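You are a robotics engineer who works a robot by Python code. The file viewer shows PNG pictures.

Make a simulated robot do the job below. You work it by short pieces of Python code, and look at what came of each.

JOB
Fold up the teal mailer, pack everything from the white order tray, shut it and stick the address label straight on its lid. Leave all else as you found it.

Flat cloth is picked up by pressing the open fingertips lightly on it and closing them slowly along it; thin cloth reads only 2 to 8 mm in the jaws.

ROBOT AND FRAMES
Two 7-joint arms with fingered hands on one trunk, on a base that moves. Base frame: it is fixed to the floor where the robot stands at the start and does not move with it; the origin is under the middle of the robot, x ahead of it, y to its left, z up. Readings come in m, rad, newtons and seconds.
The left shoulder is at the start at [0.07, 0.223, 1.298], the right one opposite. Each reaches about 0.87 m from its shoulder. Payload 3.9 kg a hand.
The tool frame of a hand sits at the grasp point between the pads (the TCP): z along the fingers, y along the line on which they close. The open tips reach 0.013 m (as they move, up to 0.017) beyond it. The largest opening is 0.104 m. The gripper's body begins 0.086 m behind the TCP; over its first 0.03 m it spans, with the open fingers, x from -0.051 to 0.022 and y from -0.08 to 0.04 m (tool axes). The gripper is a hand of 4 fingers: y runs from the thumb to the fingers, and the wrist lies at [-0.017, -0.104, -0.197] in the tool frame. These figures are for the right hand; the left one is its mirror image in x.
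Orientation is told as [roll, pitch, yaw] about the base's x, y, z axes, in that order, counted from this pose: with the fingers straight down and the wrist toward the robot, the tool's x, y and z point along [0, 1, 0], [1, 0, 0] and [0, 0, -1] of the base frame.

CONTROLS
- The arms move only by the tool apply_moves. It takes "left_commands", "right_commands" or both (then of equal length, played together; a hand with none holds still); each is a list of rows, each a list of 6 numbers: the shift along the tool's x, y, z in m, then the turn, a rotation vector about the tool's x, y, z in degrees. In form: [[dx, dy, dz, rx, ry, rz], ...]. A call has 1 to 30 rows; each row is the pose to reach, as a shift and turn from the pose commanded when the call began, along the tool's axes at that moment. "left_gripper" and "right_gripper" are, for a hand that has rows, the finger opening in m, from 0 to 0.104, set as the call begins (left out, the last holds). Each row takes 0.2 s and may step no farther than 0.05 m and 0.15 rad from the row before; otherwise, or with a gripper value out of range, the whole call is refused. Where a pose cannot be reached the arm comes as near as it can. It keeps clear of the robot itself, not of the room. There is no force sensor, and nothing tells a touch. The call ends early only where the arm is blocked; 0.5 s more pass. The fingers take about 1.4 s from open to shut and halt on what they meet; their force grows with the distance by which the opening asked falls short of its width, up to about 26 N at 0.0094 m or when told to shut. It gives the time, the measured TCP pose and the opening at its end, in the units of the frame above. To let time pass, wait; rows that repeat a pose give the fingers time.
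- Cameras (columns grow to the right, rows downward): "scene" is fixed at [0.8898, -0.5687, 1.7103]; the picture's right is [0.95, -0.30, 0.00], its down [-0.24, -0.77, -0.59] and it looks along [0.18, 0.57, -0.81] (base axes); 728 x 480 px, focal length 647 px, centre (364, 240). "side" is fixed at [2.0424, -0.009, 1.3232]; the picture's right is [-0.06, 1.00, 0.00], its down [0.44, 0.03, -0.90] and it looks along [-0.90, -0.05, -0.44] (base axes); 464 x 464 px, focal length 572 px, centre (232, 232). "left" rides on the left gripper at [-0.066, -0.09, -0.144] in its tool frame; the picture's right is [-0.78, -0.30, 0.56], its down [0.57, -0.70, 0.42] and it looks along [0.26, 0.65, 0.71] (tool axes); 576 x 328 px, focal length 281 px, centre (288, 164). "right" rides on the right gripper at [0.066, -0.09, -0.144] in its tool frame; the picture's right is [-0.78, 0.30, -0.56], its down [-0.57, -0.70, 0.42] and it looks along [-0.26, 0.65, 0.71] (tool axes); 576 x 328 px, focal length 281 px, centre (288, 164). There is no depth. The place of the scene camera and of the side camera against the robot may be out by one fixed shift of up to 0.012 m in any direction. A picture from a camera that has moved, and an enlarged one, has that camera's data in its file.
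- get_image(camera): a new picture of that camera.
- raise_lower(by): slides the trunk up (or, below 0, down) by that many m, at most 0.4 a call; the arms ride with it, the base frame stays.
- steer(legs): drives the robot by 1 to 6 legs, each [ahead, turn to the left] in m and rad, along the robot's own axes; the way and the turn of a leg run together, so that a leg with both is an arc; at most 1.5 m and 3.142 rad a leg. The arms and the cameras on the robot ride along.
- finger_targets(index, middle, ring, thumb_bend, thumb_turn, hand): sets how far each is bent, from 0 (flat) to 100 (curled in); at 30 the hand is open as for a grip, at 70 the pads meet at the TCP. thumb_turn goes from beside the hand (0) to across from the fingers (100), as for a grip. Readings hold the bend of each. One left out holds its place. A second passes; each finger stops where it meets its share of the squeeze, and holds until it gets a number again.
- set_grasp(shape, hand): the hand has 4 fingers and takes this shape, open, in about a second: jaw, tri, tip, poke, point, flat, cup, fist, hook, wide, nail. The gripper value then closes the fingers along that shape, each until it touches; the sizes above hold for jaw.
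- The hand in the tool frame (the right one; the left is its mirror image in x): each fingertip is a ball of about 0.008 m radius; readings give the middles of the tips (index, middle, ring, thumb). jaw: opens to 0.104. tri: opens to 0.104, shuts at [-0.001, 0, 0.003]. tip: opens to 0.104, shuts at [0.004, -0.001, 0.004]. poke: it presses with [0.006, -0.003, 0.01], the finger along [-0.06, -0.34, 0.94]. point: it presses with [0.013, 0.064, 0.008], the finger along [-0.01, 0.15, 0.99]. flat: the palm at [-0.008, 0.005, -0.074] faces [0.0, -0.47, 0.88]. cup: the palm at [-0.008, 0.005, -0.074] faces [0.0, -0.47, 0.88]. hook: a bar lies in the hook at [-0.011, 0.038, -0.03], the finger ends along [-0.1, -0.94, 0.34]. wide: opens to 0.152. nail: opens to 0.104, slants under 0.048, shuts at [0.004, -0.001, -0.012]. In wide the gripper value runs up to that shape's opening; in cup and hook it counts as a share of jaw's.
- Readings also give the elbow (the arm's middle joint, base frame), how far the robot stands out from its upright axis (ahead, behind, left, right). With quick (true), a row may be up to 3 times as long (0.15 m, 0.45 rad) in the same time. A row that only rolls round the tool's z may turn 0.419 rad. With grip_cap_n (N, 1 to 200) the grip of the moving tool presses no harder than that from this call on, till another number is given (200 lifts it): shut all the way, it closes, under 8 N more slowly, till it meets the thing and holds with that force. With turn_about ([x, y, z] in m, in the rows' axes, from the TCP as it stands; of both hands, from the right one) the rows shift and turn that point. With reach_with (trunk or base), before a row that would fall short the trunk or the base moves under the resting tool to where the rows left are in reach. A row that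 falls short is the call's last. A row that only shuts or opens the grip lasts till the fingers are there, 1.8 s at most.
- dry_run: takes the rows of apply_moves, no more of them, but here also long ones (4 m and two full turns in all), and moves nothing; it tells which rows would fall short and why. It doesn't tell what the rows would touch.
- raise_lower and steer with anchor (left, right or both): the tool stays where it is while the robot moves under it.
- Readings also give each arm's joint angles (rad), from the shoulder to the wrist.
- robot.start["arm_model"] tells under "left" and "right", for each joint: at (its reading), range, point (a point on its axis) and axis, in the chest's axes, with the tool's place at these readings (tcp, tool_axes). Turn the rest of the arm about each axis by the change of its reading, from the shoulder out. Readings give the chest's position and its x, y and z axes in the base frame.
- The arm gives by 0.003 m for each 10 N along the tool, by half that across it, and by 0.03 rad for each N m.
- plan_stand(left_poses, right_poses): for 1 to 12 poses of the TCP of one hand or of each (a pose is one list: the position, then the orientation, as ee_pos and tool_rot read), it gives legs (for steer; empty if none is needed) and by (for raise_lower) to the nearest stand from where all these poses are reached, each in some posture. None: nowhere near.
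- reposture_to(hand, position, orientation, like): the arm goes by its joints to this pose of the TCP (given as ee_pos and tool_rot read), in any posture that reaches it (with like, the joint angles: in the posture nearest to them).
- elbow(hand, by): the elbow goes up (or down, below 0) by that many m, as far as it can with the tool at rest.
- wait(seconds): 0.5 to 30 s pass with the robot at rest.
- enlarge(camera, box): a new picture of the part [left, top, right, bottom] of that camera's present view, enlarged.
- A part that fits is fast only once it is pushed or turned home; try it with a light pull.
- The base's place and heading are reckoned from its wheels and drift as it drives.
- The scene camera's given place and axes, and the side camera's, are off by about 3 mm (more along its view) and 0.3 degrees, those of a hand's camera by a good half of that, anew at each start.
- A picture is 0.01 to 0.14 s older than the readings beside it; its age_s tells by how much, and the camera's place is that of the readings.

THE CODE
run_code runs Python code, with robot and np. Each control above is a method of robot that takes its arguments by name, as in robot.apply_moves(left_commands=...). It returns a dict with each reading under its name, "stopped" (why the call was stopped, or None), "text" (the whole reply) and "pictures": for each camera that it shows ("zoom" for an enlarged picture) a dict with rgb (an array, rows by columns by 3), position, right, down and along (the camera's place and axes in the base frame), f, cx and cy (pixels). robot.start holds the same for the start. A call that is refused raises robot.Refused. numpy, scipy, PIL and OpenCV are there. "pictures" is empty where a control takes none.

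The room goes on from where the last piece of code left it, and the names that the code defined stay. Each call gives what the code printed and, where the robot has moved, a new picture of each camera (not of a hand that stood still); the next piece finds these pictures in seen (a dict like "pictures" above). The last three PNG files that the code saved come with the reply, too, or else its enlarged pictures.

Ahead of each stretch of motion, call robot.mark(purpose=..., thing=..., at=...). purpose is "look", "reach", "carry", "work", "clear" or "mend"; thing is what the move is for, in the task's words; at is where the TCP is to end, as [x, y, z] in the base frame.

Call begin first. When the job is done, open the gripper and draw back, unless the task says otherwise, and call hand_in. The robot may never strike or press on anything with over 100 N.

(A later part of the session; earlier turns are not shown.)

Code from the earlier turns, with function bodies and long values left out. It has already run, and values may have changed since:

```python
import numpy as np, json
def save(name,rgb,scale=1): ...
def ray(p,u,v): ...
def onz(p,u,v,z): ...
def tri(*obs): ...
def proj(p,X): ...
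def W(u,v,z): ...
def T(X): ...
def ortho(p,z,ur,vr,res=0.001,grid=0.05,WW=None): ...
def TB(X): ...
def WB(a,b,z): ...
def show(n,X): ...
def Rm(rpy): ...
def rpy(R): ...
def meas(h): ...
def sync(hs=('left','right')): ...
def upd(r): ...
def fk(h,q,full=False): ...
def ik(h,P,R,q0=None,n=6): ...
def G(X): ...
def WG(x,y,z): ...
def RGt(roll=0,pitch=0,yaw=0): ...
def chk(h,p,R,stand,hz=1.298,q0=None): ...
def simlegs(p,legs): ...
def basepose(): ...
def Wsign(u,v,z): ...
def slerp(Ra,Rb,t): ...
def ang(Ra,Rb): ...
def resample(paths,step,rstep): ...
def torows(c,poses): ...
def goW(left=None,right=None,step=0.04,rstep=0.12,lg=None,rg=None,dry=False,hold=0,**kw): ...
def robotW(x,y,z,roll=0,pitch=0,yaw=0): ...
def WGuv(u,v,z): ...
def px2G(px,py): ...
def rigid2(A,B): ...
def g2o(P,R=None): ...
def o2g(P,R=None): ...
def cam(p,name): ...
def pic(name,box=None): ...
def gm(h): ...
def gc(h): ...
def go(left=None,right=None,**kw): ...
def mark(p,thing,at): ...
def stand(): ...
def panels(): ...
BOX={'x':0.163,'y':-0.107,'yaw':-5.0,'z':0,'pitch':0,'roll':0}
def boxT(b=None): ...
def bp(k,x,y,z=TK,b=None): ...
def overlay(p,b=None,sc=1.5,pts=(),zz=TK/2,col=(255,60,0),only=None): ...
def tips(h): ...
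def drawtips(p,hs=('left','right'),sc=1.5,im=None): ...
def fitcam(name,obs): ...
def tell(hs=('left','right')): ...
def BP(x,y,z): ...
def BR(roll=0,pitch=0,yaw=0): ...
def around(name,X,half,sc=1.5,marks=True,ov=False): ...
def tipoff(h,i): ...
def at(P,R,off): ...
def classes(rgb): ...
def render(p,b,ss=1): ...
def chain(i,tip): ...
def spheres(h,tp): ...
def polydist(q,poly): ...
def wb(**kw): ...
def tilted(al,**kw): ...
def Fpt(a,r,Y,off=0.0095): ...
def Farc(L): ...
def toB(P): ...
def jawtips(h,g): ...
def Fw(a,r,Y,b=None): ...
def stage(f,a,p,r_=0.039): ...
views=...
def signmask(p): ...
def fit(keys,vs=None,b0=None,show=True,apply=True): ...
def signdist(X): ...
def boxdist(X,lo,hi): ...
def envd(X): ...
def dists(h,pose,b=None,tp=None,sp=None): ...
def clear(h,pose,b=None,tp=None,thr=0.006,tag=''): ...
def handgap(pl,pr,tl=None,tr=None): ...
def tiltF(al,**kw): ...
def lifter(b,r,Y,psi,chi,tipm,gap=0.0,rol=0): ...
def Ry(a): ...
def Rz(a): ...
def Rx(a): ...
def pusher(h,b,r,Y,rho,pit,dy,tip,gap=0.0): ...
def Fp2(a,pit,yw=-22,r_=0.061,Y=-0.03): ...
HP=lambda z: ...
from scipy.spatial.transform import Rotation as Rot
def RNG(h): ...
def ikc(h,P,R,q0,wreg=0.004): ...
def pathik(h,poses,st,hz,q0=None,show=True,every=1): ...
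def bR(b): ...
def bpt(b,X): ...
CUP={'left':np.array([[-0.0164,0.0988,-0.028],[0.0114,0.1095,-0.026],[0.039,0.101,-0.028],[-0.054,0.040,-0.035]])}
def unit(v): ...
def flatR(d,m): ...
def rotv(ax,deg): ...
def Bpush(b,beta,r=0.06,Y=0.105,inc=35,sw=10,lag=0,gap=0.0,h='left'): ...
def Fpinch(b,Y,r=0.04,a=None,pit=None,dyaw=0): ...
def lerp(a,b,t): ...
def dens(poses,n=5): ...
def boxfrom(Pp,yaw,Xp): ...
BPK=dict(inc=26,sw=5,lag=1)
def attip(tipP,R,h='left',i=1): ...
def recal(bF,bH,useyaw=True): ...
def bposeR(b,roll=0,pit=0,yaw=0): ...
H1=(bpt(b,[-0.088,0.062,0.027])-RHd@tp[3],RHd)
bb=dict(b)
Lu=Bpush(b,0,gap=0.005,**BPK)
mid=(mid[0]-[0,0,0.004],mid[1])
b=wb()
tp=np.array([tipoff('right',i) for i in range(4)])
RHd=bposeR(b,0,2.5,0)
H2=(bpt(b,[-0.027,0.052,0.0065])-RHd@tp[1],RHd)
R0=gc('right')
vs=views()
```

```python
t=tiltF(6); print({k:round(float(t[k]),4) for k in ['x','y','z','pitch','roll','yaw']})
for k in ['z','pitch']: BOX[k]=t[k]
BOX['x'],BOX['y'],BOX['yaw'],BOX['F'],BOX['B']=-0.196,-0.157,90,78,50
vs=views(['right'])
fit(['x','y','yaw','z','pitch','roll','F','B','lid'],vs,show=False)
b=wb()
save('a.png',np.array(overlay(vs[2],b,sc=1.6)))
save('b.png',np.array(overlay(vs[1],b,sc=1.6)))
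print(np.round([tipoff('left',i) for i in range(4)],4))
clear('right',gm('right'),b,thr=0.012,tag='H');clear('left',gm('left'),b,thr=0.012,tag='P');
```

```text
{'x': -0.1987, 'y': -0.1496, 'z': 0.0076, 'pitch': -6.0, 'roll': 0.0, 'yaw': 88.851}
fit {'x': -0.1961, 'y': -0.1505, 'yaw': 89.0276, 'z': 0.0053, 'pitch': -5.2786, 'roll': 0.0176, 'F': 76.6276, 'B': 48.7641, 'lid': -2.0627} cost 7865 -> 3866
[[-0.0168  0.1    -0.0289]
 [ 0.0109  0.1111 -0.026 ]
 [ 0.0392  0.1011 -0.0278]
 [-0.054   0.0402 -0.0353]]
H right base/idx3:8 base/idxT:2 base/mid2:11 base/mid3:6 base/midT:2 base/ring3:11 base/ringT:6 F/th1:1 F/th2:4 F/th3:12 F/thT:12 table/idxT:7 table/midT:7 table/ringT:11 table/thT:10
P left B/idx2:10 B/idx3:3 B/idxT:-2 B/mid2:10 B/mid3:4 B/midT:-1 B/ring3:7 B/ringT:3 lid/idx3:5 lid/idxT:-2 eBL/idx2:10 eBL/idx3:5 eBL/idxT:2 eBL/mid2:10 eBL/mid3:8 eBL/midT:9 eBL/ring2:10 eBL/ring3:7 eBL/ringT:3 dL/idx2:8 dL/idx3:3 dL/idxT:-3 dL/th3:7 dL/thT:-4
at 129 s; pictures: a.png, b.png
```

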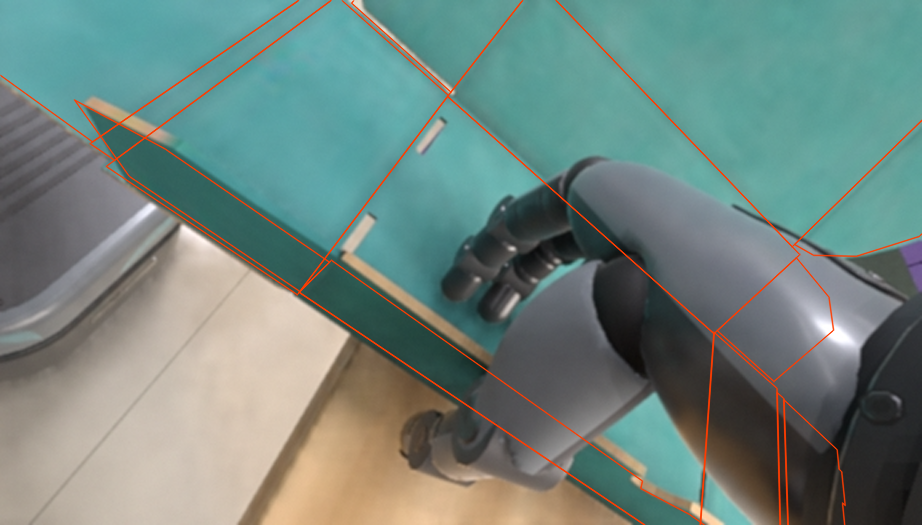

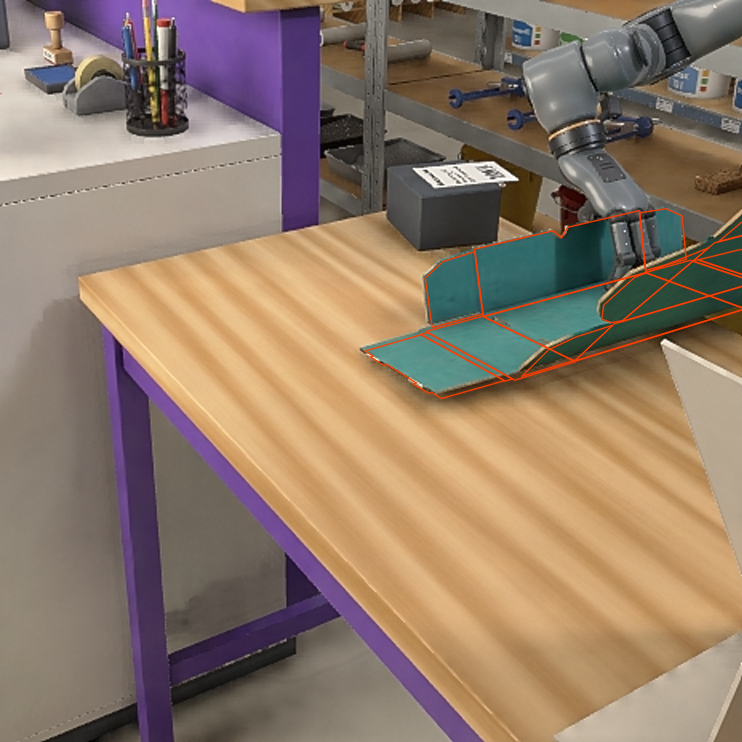

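```python
BOX.update(z=0,pitch=0,roll=0,lid=0,x=-0.196,y=-0.152,yaw=89.2)
b=wb()
BPK=dict(inc=27,sw=4,lag=-3)
r=go(left=[Bpush(b,be,r=0.055,**BPK) for be in range(62,113,5)],rstep=0.11)
tell(); print([np.round(toB(t),4) for t in tips('right')]); print([np.round(toB(t),4) for t in tips('left')])
BOX['B']=105
vs=views(['right'])
fit(['x','y','yaw','z','pitch','F','B','lid'],vs,show=False)
b=wb()
save('a.png',np.array(overlay(vs[0],b,sc=1.2)))
save('b.png',np.array(overlay(vs[1],b,sc=1.4)))
clear('right',gm('right'),b,thr=0.03,tag='H');clear('left',gm('left'),b,thr=0.006,tag='P');
```

```text
left P [-0.4058 -0.1178  0.8668] rpy [-70.6   3.3   2.5] err mm [2.7 2.8 0.7] gap 0.0591 bend [0.0, 0.0, 0.0, 78.0, 24.0] q [-0.26  0.57 -0.95  2.28 -0.18 -0.41  1.71] elb [-0.76  0.31  0.9 ]
right P [-0.2571 -0.2177  0.8173] rpy [-0.1  1.8 90. ] err mm [ 1.7 -0.1  4.8] gap 0.0505 bend [50.0, 51.0, 51.0, 50.0, 100.0] q [ 0.41  0.89 -0.46  1.89  1.48 -1.37 -0.9 ] elb [-0.56 -0.47  0.99]
t 131.2 chest z 1.1547
[array([-0.0321,  0.0706,  0.0109]), array([-0.0349,  0.0496,  0.0116]), array([-0.0326,  0.028 ,  0.0156]), array([-0.1   ,  0.0593,  0.0158])]
[array([0.0573, 0.1125, 0.0847]), array([0.0637, 0.1029, 0.0572]), array([0.0762, 0.1134, 0.0322]), array([0.0482, 0.1685, 0.1271])]
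fit {'x': -0.1949, 'y': -0.1527, 'yaw': 88.4911, 'z': -0.0003, 'pitch': -1.9908, 'F': 79.0201, 'B': 105.702, 'lid': -0.0047} cost 6505 -> 3866
H right base/idx2:15 base/idx3:8 base/idxT:1 base/mid2:12 base/mid3:7 base/midT:2 base/ring2:17 base/ring3:11 base/ringT:6 base/thT:24 F/midT:30 F/th1:8 F/th2:12 F/th3:15 F/thT:14 table/idx2:17 table/idx3:10 table/idxT:3 table/mid2:14 table/mid3:9 table/midT:4 table/ring2:19 table/ring3:13 table/ringT:8 table/th2:25 table/th3:16 table/thT:8
P left B/idxT:3 B/mid3:4 B/midT:-2 B/ringT:2 lid/idxT:0 eBL/ringT:4 dL/idxT:0 dL/thT:4
at 131 s; pictures: scene, right, left, side, a.png, b.png
```

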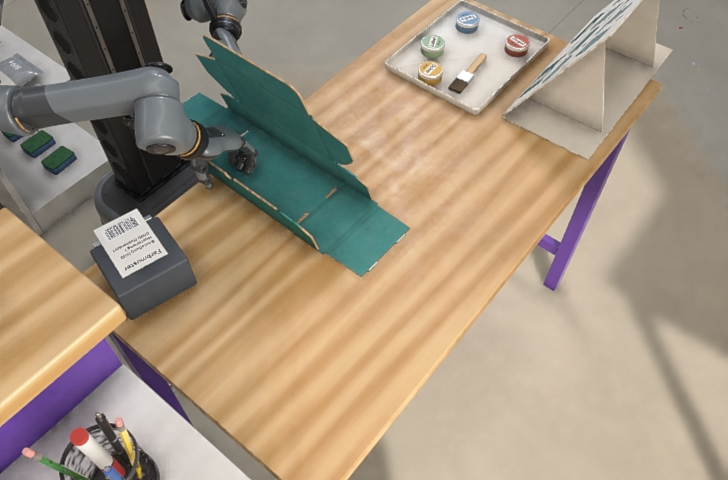

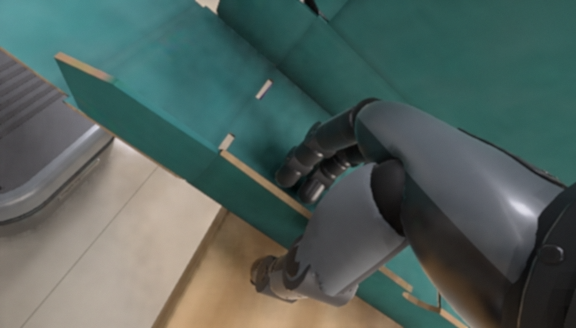

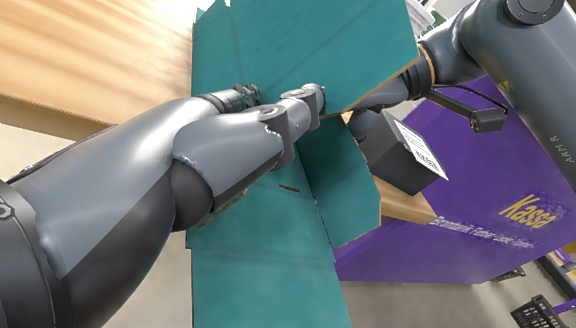

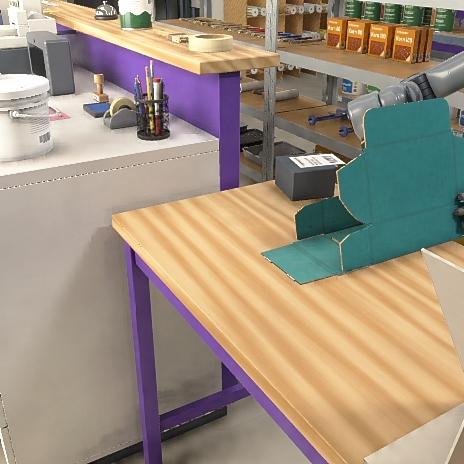

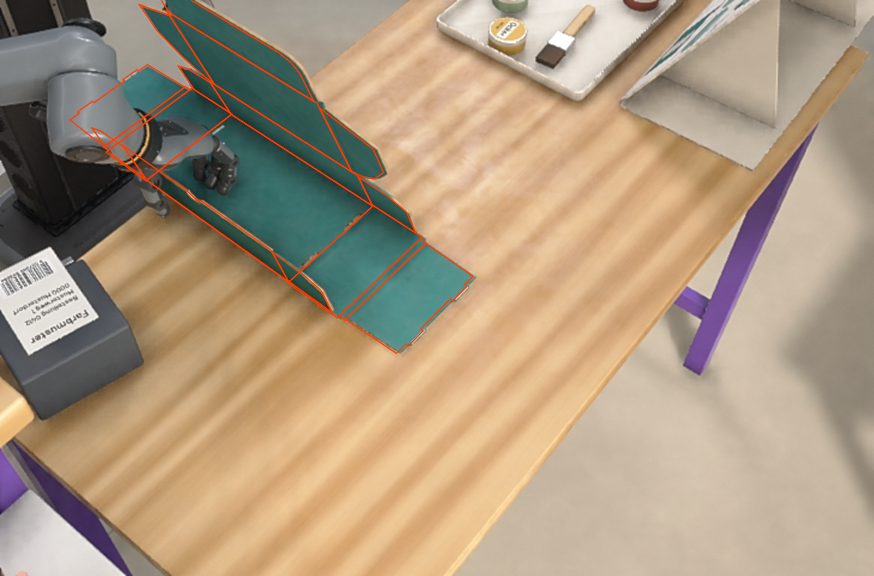

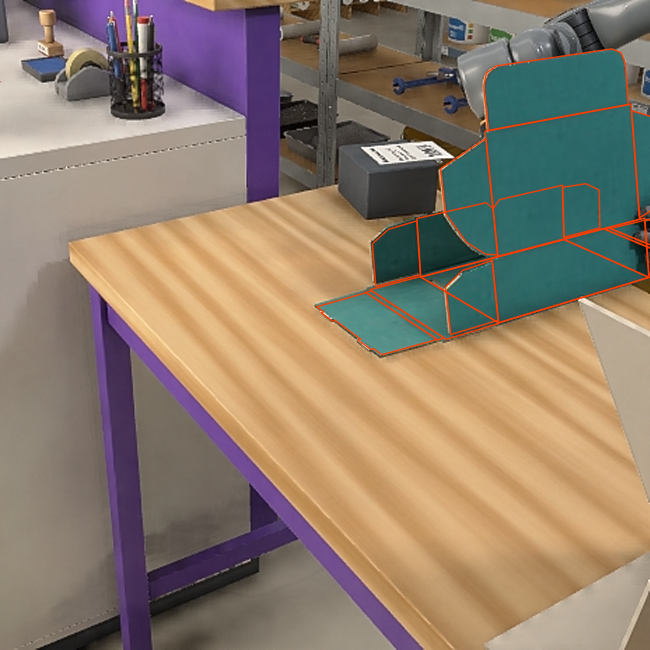

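```python
BOX.update(z=0,pitch=0,roll=0,lid=0,F=77,y=-0.1515,yaw=88.7)
b=wb()
BPK=dict(inc=28,sw=4,lag=-5)
tp=jawtips('right',0.012)
RHd=bposeR(b,0,-26,0)
H3=(bpt(b,[-0.0875,0.064,0.0135])-RHd@tp[3],RHd)
for be in [127,135,140,145]:
    bb=dict(b); bb['B']=be
    clear('right',gm('right'),bb,thr=0.012,tag='H2 B%d'%be)
    clear('right',H3,bb,tp=tp,thr=0.03 if be==127 else 0.004,tag='H3 B%d'%be)
o=pathik('right',[gc('right'),H3],stand(),1.154)
print(handgap(Bpush(b,170,r=0.055,**BPK),H3,CUP['left'],tp))
r=go(left=[Bpush(b,be,r=0.055,**BPK) for be in [117,122,128]],rstep=0.11)
R0=gc('right')
m1=lerp(R0,H3,0.35); m1=(m1[0]+[0,0.002,0.004],m1[1])
mark('work','front wall of the mailer: block it low',H3[0])
r=go(right=[m1,H3],rg=0.012,rstep=0.09)
tell(); print([np.round(toB(t),4) for t in tips('right')]); print([np.round(toB(t),4) for t in tips('left')])
BOX['B']=122
vs=views(['right'])
fit(['x','y','yaw','F','B','lid'],vs,show=False)
b=wb()
save('a.png',np.array(overlay(vs[0],b,sc=1.2)))
save('b.png',np.array(overlay(vs[2],b,sc=1.4)))
clear('right',gm('right'),b,thr=0.012,tag='H');clear('left',gm('left'),b,thr=0.006,tag='P');
```

```text
H2 B127 right base/idx3:7 base/idxT:-0 base/mid2:11 base/mid3:6 base/midT:1 base/ring3:10 base/ringT:5 F/th1:8 lid/palm:11 table/idx3:10 table/idxT:3 table/mid3:9 table/midT:4 table/ringT:8 table/thT:8
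H3 B127 right base/idx2:30 base/idx3:22 base/idxT:14 base/mid2:28 base/mid3:21 base/midT:14 base/ring3:24 base/ringT:18 base/th3:20 base/thT:10 F/idx1:9 F/idx2:14 F/idx3:10 F/idxT:7 F/mid1:15 F/mid2:17 F/mid3:12 F/midT:7 F/ring1:11 F/ring2:14 F/ring3:10 F/ringT:6 F/th1:22 F/th2:11 F/th3:7 F/thT:3 F/palm:24 table/idx3:25 table/idxT:17 table/mid3:24 table/midT:17 table/ring3:27 table/ringT:21 table/th2:20 table/th3:13 table/thT:5 printer/wrist:20
H2 B135 right base/idx3:7 base/idxT:-0 base/mid2:11 base/mid3:6 base/midT:1 base/ring3:10 base/ringT:5 F/th1:8 lid/idx1:-1 lid/mid1:-7 lid/ring1:-3 lid/palm:-10 lid/wrist:9 tuck/palm:4 tuck/wrist:-21 table/idx3:10 table/idxT:3 table/mid3:9 table/midT:4 table/ringT:8 table/thT:8
H3 B135 right F/thT:3
H2 B140 right base/idx3:7 base/idxT:-0 base/mid2:11 base/mid3:6 base/midT:1 base/ring3:10 base/ringT:5 F/th1:8 lid/idx1:-11 lid/idx2:11 lid/mid1:-11 lid/mid2:6 lid/ring1:-11 lid/ring2:5 lid/palm:-18 lid/wrist:2 tuck/palm:-14 tuck/wrist:-39 tuck/cam:-2 table/idx3:10 table/idxT:3 table/mid3:9 table/midT:4 table/ringT:8 table/thT:8
H3 B140 right F/thT:3 lid/mid1:2
H2 B145 right base/idx3:7 base/idxT:-0 base/mid2:11 base/mid3:6 base/midT:1 base/ring3:10 base/ringT:5 F/th1:8 lid/idx1:-11 lid/idx2:2 lid/mid1:-11 lid/mid2:-3 lid/ring1:-11 lid/ring2:-4 lid/th1:-6 lid/palm:-11 lid/wrist:4 tuck/th1:-3 tuck/palm:-13 tuck/wrist:-19 tuck/cam:-4 table/idx3:10 table/idxT:3 table/mid3:9 table/midT:4 table/ringT:8 table/thT:8
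H3 B145 right F/thT:3 lid/idx1:-8 lid/mid1:-11 lid/ring1:-9 lid/palm:-12 tuck/palm:-6
r 0 [-0.259 -0.218  0.813] e 0.0000 q [ 0.43  0.93 -0.51  1.89  1.5  -1.34 -0.9 ] mg 0.62(4) elb [-0.56 -0.47  1.  ] wr [-0.24 -0.31  1.01]
r 1 [-0.261 -0.225  0.824] e 0.0000 q [ 0.24  0.81 -0.19  1.7   1.89 -1.37 -1.26] mg 0.64(6) elb [-0.6  -0.46  0.96] wr [-0.25 -0.41  0.95]
(0.049, 'idxT', 'idx2')
left P [-0.4051 -0.13    0.8542] rpy [-56.8   3.3   1.6] err mm [2.9 2.5 0.4] gap 0.059 bend [0.0, 0.0, 0.0, 77.0, 24.0] q [-0.11  0.55 -1.04  2.3  -0.2  -0.74  1.66] elb [-0.71  0.32  0.89]
right P [-0.259  -0.2284  0.8221] rpy [ -0.4 -25.8  88.7] err mm [ 1.6 -3.1 -1.4] gap 0.0083 bend [71.0, 71.0, 69.0, 64.0, 100.0] q [ 0.24  0.81 -0.19  1.7   1.89 -1.37 -1.26] elb [-0.6  -0.46  0.97]
t 134.1 chest z 1.1526
[array([-0.0735,  0.0689,  0.0216]), array([-0.0707,  0.052 ,  0.0226]), array([-0.0711,  0.0328,  0.024 ]), array([-0.0863,  0.0624,  0.0178])]
[array([0.0359, 0.1113, 0.0772]), array([0.046 , 0.1058, 0.0502]), array([0.0665, 0.1131, 0.0299]), array([0.019 , 0.1677, 0.1158])]
fit {'x': -0.1985, 'y': -0.155, 'yaw': 92.3092, 'F': 70.3485, 'B': 119.0791, 'lid': 3.7295} cost 11131 -> 3816
H right base/idxT:11 base/midT:12 base/thT:8 F/idx3:9 F/idxT:3 F/mid3:11 F/midT:6 F/ring3:9 F/ringT:4 F/th2:1 F/th3:-4 F/thT:-8 table/thT:10
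P left B/idxT:5 B/midT:-0 lid/idxT:5
at 135 s; pictures: scene, right, left, side, a.png, b.png
```

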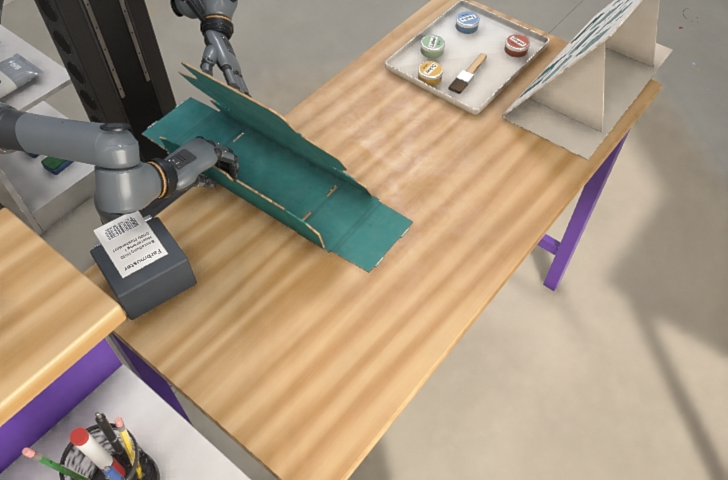

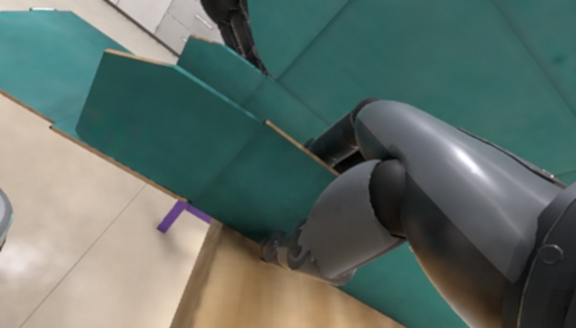

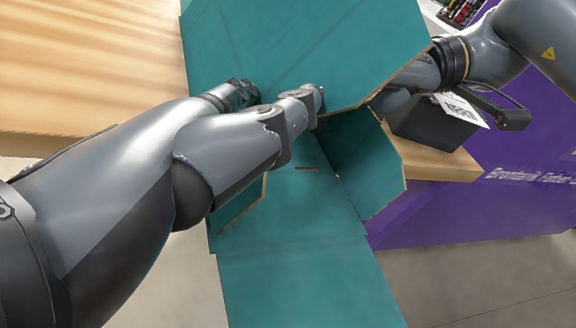

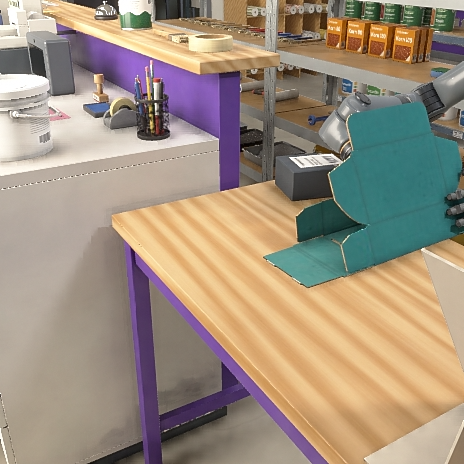

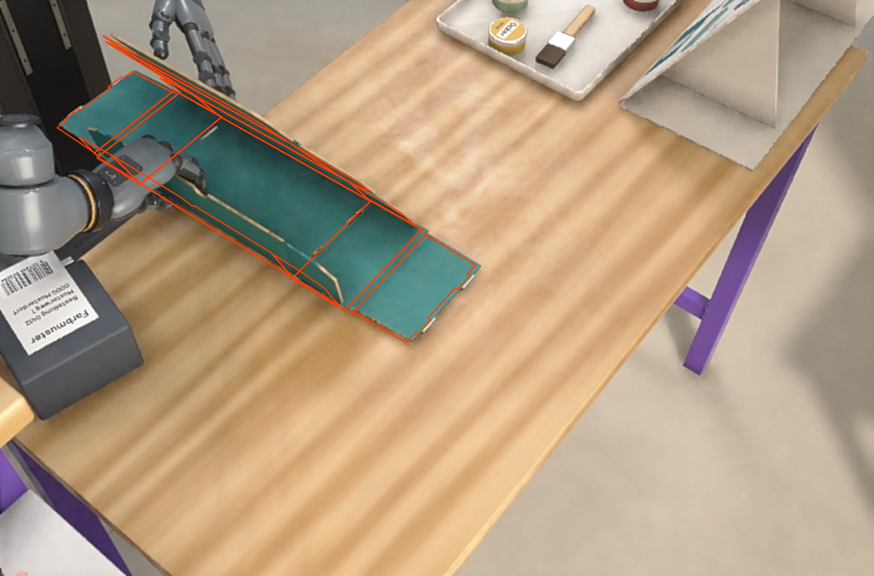

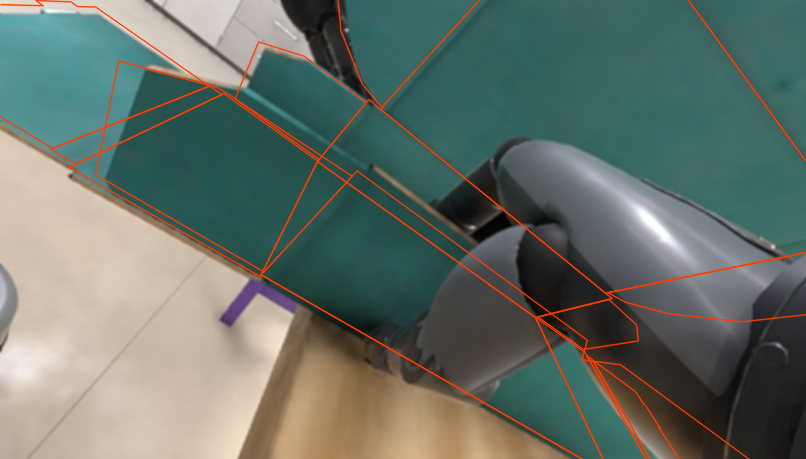

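```python
BOX.update(lid=0,F=82)
b=wb()
seq=[(128,0),(134,-7),(140,-13),(146,-16),(152,-16)]
ps=[Bpush(b,be,r=0.055,Y=0.103,inc=28,sw=sw,lag=-3) for be,sw in seq]
pe=[Bpush(b,be,r=0.055,Y=0.103,inc=28,sw=-16,lag=-3) for be in [162,174]]
o=pathik('left',[gc('left')]+ps+pe,stand(),1.153,every=3)
bb=dict(b); bb.update(B=172,lid=-48); clear('left',pe[-1],bb,tp=CUP['left'],thr=0.012,tag='end'); clear('right',gm('right'),bb,thr=0.008,tag='end')
mark('work','back wall of the mailer: crease it past upright',pe[-1][0])
r=go(left=ps,rstep=0.1)
tell(); print([np.round(toB(t),4) for t in tips('right')]); print([np.round(toB(t),4) for t in tips('left')])
BOX['B']=147; BOX['lid']=-10
vs=views()
fit(['x','y','yaw','F','B','lid'],vs,show=False)
b=wb()
save('a.png',np.array(overlay(vs[0],b,sc=1.2)))
save('b.png',np.array(overlay(vs[1],b,sc=1.4)))
clear('right',gm('right'),b,thr=0.006,tag='H');clear('left',gm('left'),b,thr=0.006,tag='P');
```

```text
l 0 [-0.408 -0.132  0.854] e 0.0000 q [-0.11  0.55 -1.05  2.3  -0.2  -0.74  1.66] mg 0.21(4) elb [-0.71  0.32  0.89] wr [-0.51  0.04  0.95]
l 3 [-0.412 -0.135  0.817] e 0.0000 q [-0.03  0.57 -1.14  2.22 -0.36 -0.74  1.52] mg 0.30(4) elb [-0.69  0.32  0.89] wr [-0.52  0.02  0.93]
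l 6 [-0.411 -0.132  0.798] e 0.0000 q [ 0.15  0.46 -1.24  2.2  -0.28 -1.2   1.31] mg 0.31(4) elb [-0.63  0.29  0.89] wr [-0.51 -0.02  0.97]
l 7 [-0.411 -0.13   0.79 ] e 0.0000 q [ 0.23  0.35 -1.28  2.13 -0.26 -1.44  1.21] mg 0.38(4) elb [-0.61  0.26  0.88] wr [-0.51 -0.06  0.98]
end left base/idxT:12 base/midT:6 base/ring2:12 base/ring3:8 base/ringT:4 B/idx3:8 B/idxT:2 B/mid2:12 B/mid3:5 B/midT:-1 B/ring2:9 B/ring3:4 B/ringT:0 lid/idx3:7 lid/idxT:0 eBL/idx3:8 eBL/idxT:3 eBL/mid3:12 eBL/midT:12 eBL/ring2:9 eBL/ring3:9 eBL/ringT:12 oL/idxT:12 dL/idx2:6 dL/idx3:0 dL/idxT:-5
end right F/idx1:4 F/idx2:7 F/idx3:4 F/idxT:-0 F/mid3:7 F/midT:2 F/ring1:3 F/ring2:7 F/ring3:4 F/ringT:0 F/th2:7 F/th3:1 F/thT:-5 lid/idx1:-0 lid/idx2:7 lid/mid1:-5 lid/mid2:-1 lid/ring1:2 lid/ring2:6 lid/palm:1 tuck/palm:2
left P [-0.4085 -0.1302  0.8095] rpy [-30.3  -9.6 -10.6] err mm [2.6 1.8 4.5] gap 0.0602 bend [0.0, 0.0, 0.0, 77.0, 24.0] q [ 0.07  0.56 -1.2   2.22 -0.34 -0.95  1.42] elb [-0.66  0.31  0.9 ]
right P [-0.2613 -0.2261  0.8235] rpy [ -0.6 -25.9  88.8] err mm [-0.8 -0.7 -0. ] gap 0.0115 bend [65.0, 65.0, 66.0, 65.0, 100.0] q [ 0.24  0.81 -0.19  1.7   1.88 -1.36 -1.26] elb [-0.6  -0.46  0.97]
t 136.9 chest z 1.1546
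[array([-0.0535,  0.0728,  0.0249]), array([-0.0545,  0.0541,  0.0245]), array([-0.058 ,  0.0337,  0.0293]), array([-0.0801,  0.0661,  0.0138])]
[array([0.0126, 0.118 , 0.0595]), array([0.0319, 0.0997, 0.046 ]), array([0.0577, 0.1016, 0.0296]), array([-0.0015,  0.1868,  0.0724])]
fit {'x': -0.2136, 'y': -0.1462, 'yaw': 101.3571, 'F': 63.4169, 'B': 143.9593, 'lid': -6.5999} cost 11586 -> 5213
H right base/thT:6 F/th1:-1 F/th2:-5 F/th3:-6 F/thT:-8 lid/idx1:2 lid/mid1:-1 lid/palm:0 table/thT:6
P left B/midT:5 lid/idxT:6
at 138 s; pictures: scene, left, side, a.png, b.png
```

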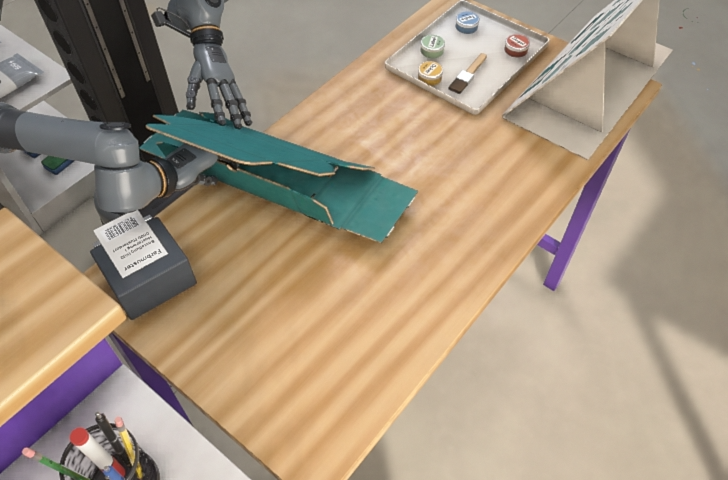

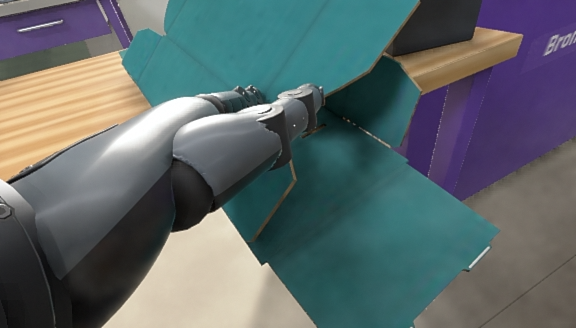

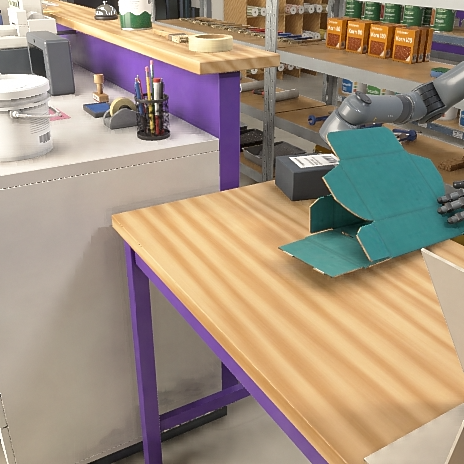

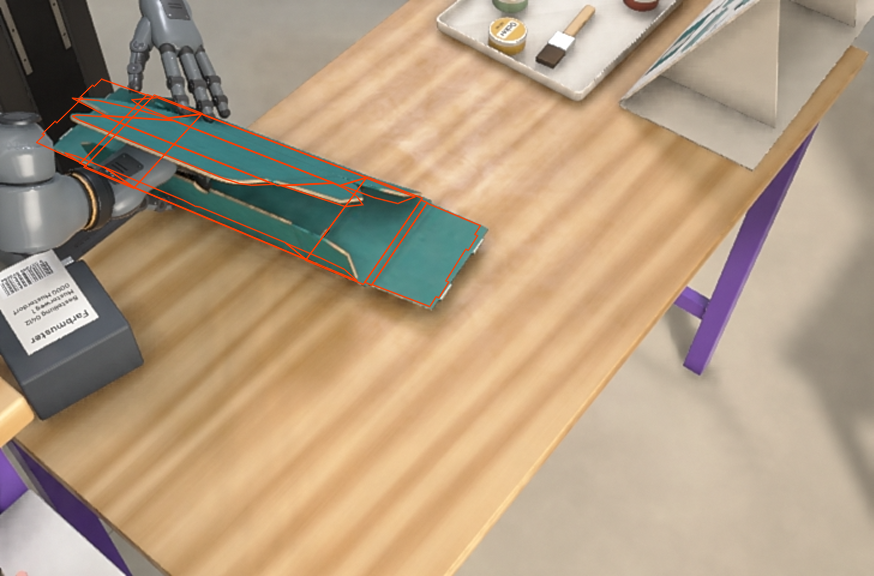

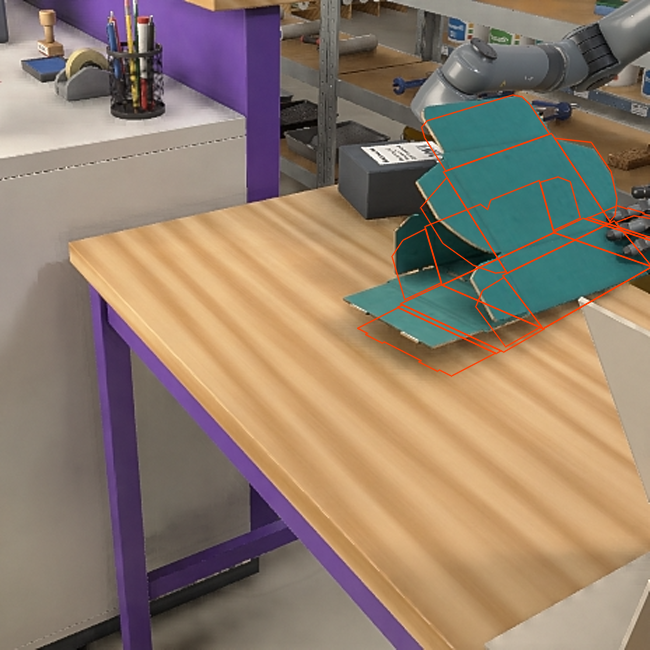

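```python
BOX.update(x=-0.203,y=-0.15,yaw=98,F=82,B=143,lid=-5,z=0.008,roll=-6,pitch=0)
vs=views(['left','right'])
fit(['x','y','yaw','z','roll','pitch','F','B','lid'],vs,show=False)
b=wb()
save('a.png',np.vstack([np.array(overlay(vs[2],b,sc=1.4)),np.array(overlay(vs[3],b,sc=1.4))]))
save('b.png',np.array(overlay(vs[1],b,sc=1.4)))
save('c.png',np.array(overlay(vs[0],b,sc=1.2)))
clear('right',gm('right'),b,thr=0.006,tag='H');clear('left',gm('left'),b,thr=0.006,tag='P');
print(np.round(tips('left'),3)); print(np.round(tips('right'),3))
```

```text
fit {'x': -0.204, 'y': -0.148, 'yaw': 97.9308, 'z': 0.0034, 'roll': -3.6171, 'pitch': 1.3929, 'F': 79.7148, 'B': 148.0137, 'lid': -8.2163} cost 10944 -> 4742
H right base/thT:5 F/ring1:5 F/ringT:4 F/th3:2 F/thT:-3 lid/idx1:-5 lid/mid1:-8 lid/ring1:1 lid/palm:-7 tuck/palm:2 table/thT:6
P left 
[[-0.317 -0.147  0.86 ]
 [-0.299 -0.127  0.847]
 [-0.302 -0.101  0.831]
 [-0.385 -0.164  0.873]]
[[-0.269 -0.211  0.826]
 [-0.25  -0.212  0.826]
 [-0.23  -0.214  0.83 ]
 [-0.261 -0.238  0.815]]
at 139 s; pictures: a.png, b.png, c.png
```

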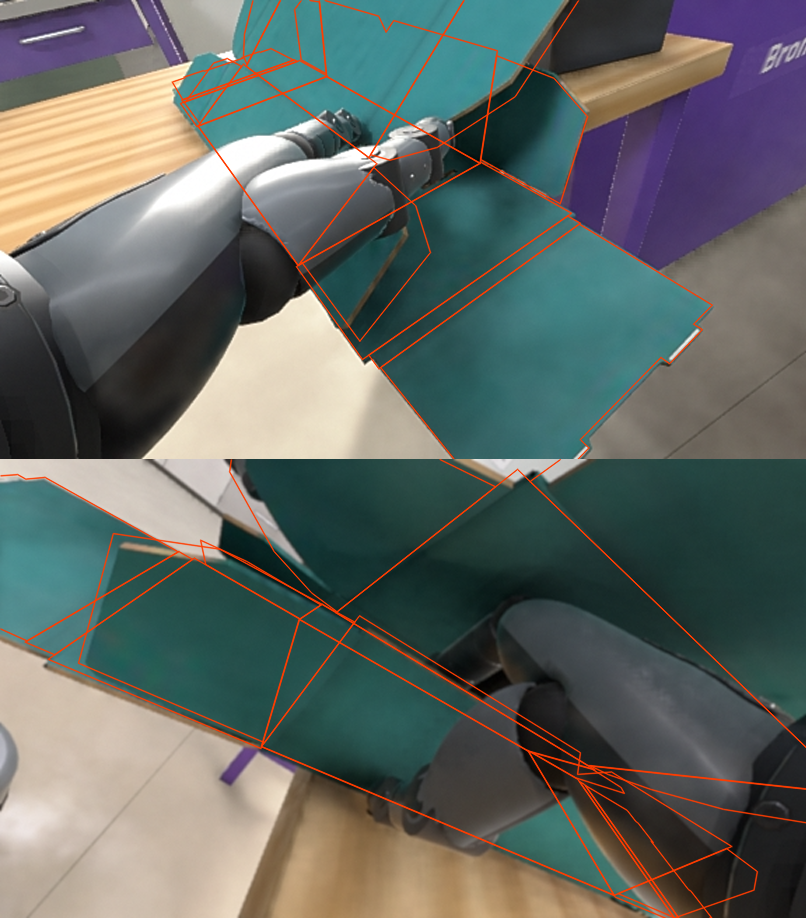

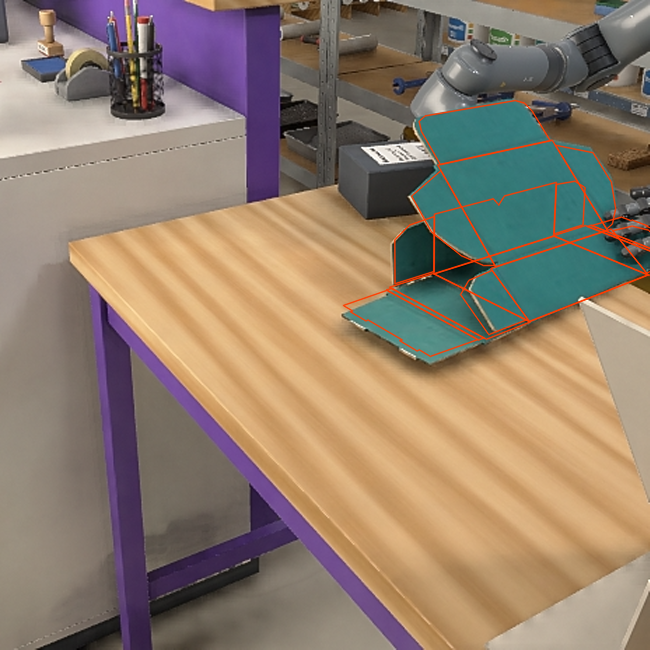

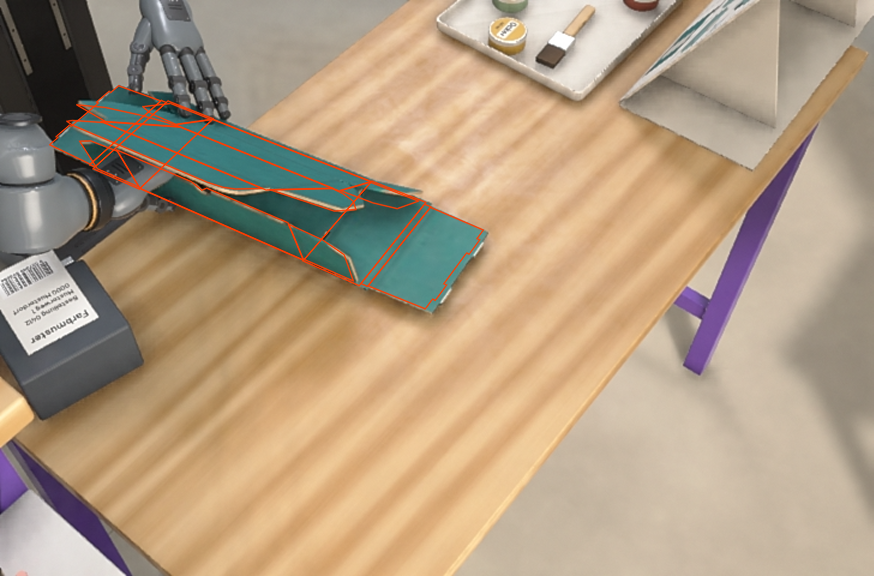

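```python
def rigid(pose,c,dP,dyaw):
    Rd=Rot.from_euler('z',dyaw,degrees=True).as_matrix(); c=np.array([c[0],c[1],0.0])
    return (Rd@(pose[0]-c)+c+np.array(dP),Rd@pose[1])
c=[-0.28,-0.18]
Ln=rigid(gc('left'),c,[0.05,0.004,0.001],-6); Rn=rigid(gc('right'),c,[0.05,0.004,0.001],-6)
clear('right',Rn,wb(x=-0.15,y=-0.153,yaw=92,z=0,roll=0,pitch=0),thr=0.03,tag='R')
mark('carry','mailer blank, onto the table',Ln[0])
r=go(left=[Ln],right=[Rn],step=0.012)
tell()
BOX.update(x=-0.15,y=-0.153,yaw=92,z=0,roll=0,pitch=0,B=143)
vs=views(['left','right'])
fit(['x','y','yaw','F','B','lid'],vs,show=False)
b=wb()
save('a.png',np.vstack([np.array(overlay(vs[2],b,sc=1.2)),np.array(overlay(vs[3],b,sc=1.2))]))
save('b.png',np.array(overlay(vs[1],b,sc=1.4)))
clear('right',gm('right'),b,thr=0.006,tag='H');clear('left',gm('left'),b,thr=0.01,tag='P');
print([np.round(toB(t),4) for t in tips('right')]); print([np.round(toB(t),4) for t in tips('left')])
```

```text
R right base/idx3:22 base/idxT:15 base/mid2:29 base/mid3:21 base/midT:14 base/ring3:26 base/ringT:19 base/th2:26 base/th3:16 base/thT:6 F/idx1:13 F/idx2:21 F/idx3:18 F/idxT:15 F/mid1:17 F/mid2:21 F/mid3:16 F/midT:12 F/ring1:10 F/ring2:15 F/ring3:11 F/ringT:7 F/th1:17 F/th2:4 F/th3:0 F/thT:-5 F/palm:23 lid/idx1:-9 lid/idx2:6 lid/idx3:25 lid/mid1:-11 lid/mid2:2 lid/mid3:26 lid/ring1:-4 lid/ring2:6 lid/ring3:28 lid/palm:-11 tuck/idx1:24 tuck/mid1:22 tuck/ring1:17 tuck/palm:-0 tuck/wrist:28 dL/idx1:20 dL/palm:18 table/idx3:25 table/idxT:18 table/mid3:24 table/midT:17 table/ring3:29 table/ringT:22 table/th2:22 table/th3:14 table/thT:7 printer/wrist:21
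left P [-0.354  -0.1124  0.8093] rpy [-30.  -10.1 -17.2] err mm [1.3 2.1 3.3] gap 0.0566 bend [0.0, 0.0, 0.0, 77.0, 24.0] q [ 0.24  0.66 -1.11  2.18 -0.03 -0.81  1.31] elb [-0.61  0.34  0.92]
right P [-0.2161 -0.2249  0.8243] rpy [ -0.1 -25.7  83. ] err mm [-0.7 -1.7 -0.2] gap 0.0103 bend [65.0, 65.0, 66.0, 66.0, 100.0] q [ 0.34  0.76 -0.22  1.6   1.83 -1.31 -1.21] elb [-0.57 -0.45  0.96]
t 140.2 chest z 1.1541
fit {'x': -0.1597, 'y': -0.1459, 'yaw': 96.5129, 'F': 83.6492, 'B': 140.4713, 'lid': 2.6186} cost 24147 -> 4503
H right F/idx1:6 F/midT:5 F/ring1:0 F/ring2:6 F/ring3:2 F/ringT:-1 F/thT:2 lid/idx1:-3 lid/mid1:-6 lid/ring1:3 lid/palm:-6 tuck/palm:2 table/thT:5
P left B/idx3:7 B/idxT:0 B/mid2:9 B/mid3:2 B/midT:-5 B/ring3:10 B/ringT:5 lid/idx3:7 lid/idxT:-0 eBL/idxT:10 dL/idx3:7 dL/idxT:2
[array([-0.0561,  0.0695,  0.0257]), array([-0.0602,  0.0513,  0.0252]), array([-0.0671,  0.0317,  0.0298]), array([-0.0854,  0.0669,  0.0131])]
[array([0.0183, 0.1068, 0.0582]), array([0.0323, 0.0862, 0.0405]), array([0.0594, 0.0796, 0.0304]), array([0.017 , 0.1748, 0.0723])]
at 140 s; pictures: scene, right, left, side, a.png, b.png
```

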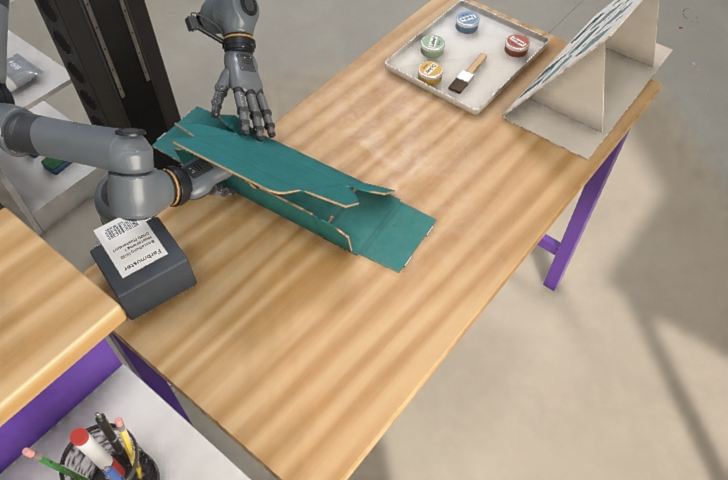

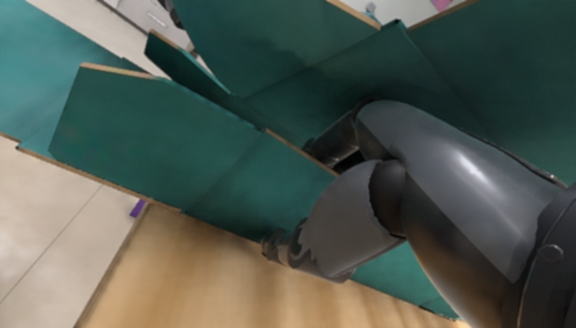

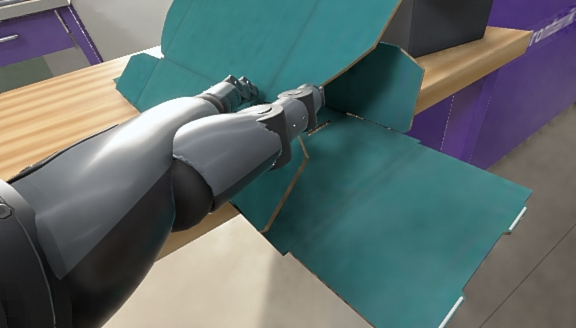

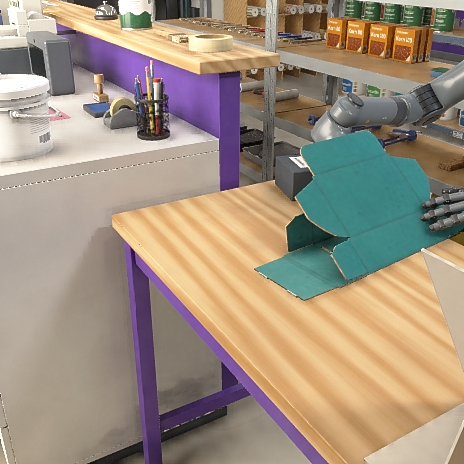

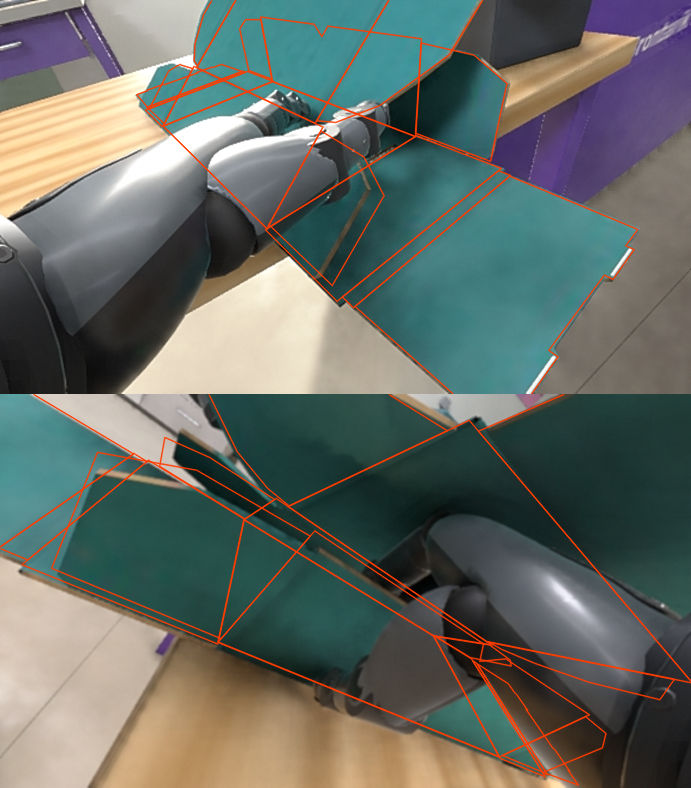

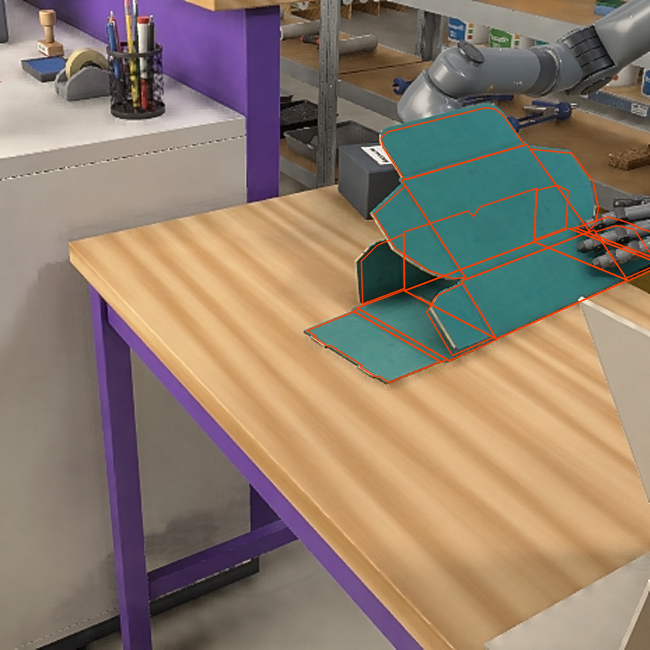

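```python
b=wb()
def abouthinge(pose,b,X,axis,deg):
    c=bpt(b,X); Rd=rotv(bR(b)@np.array(axis,float),deg)
    return (Rd@(pose[0]-c)+c,Rd@pose[1])
L0=gc('left')
ps=[abouthinge(L0,b,[0.0723,0,0.0015],[0,-1,0],d) for d in [6,12,18,24]]
ps=[(p[0]+bR(b)@np.array([-0.001*(i+1),0,0]),p[1]) for i,p in enumerate(ps)]
for p in ps: print(np.round(toB(p[0]+p[1]@CUP['left'][1]),4),np.round(toB(p[0]+p[1]@CUP['left'][2]),4))
mark('work','back wall of the mailer: crease it past upright',ps[-1][0])
r=go(left=ps,rstep=0.08)
tell()
BOX.update(B=163,lid=-33)
vs=views(['left'])
fit(['x','y','yaw','F','B','lid'],vs,show=False)
b=wb()
save('a.png',np.array(overlay(vs[0],b,sc=1.2)))
save('b.png',np.array(overlay(vs[1],b,sc=1.4)))
print([np.round(toB(t),4) for t in tips('right')]); print([np.round(toB(t),4) for t in tips('left')])
```

```text
[0.0266 0.0847 0.0326] [0.0533 0.0807 0.0222]
[0.0226 0.0847 0.0278] [0.0502 0.0807 0.0202]
[0.0191 0.0847 0.0227] [0.0474 0.0807 0.018 ]
[0.0162 0.0847 0.0173] [0.0448 0.0807 0.0157]
left P [-0.3501 -0.1161  0.8099] rpy [ -9.2  -3.4 -16.5] err mm [ 4.8  2.2 11.9] gap 0.06 bend [0.0, 0.0, 0.0, 77.0, 24.0] q [ 0.49  0.52 -1.24  2.14  0.02 -1.34  1.28] elb [-0.54  0.29  0.93]
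right P [-0.215  -0.2257  0.8257] rpy [ -0.3 -25.8  82.9] err mm [ 0.4 -2.6  1.2] gap 0.0139 bend [66.0, 65.0, 66.0, 65.0, 100.0] q [ 0.34  0.76 -0.21  1.59  1.83 -1.31 -1.22] elb [-0.57 -0.45  0.96]
t 141.9 chest z 1.1543
fit {'x': -0.1578, 'y': -0.1524, 'yaw': 97.866, 'F': 94.508, 'B': 149.3303, 'lid': -15.521} cost 11994 -> 3052
[array([-0.049 ,  0.0714,  0.0276]), array([-0.0534,  0.0526,  0.0267]), array([-0.0609,  0.0333,  0.0314]), array([-0.079 ,  0.0685,  0.015 ])]
[array([0.011 , 0.0989, 0.0512]), array([0.031 , 0.0813, 0.0362]), array([0.0605, 0.0769, 0.036 ]), array([0.0035, 0.1718, 0.055 ])]
at 143 s; pictures: scene, left, side, a.png, b.png
```

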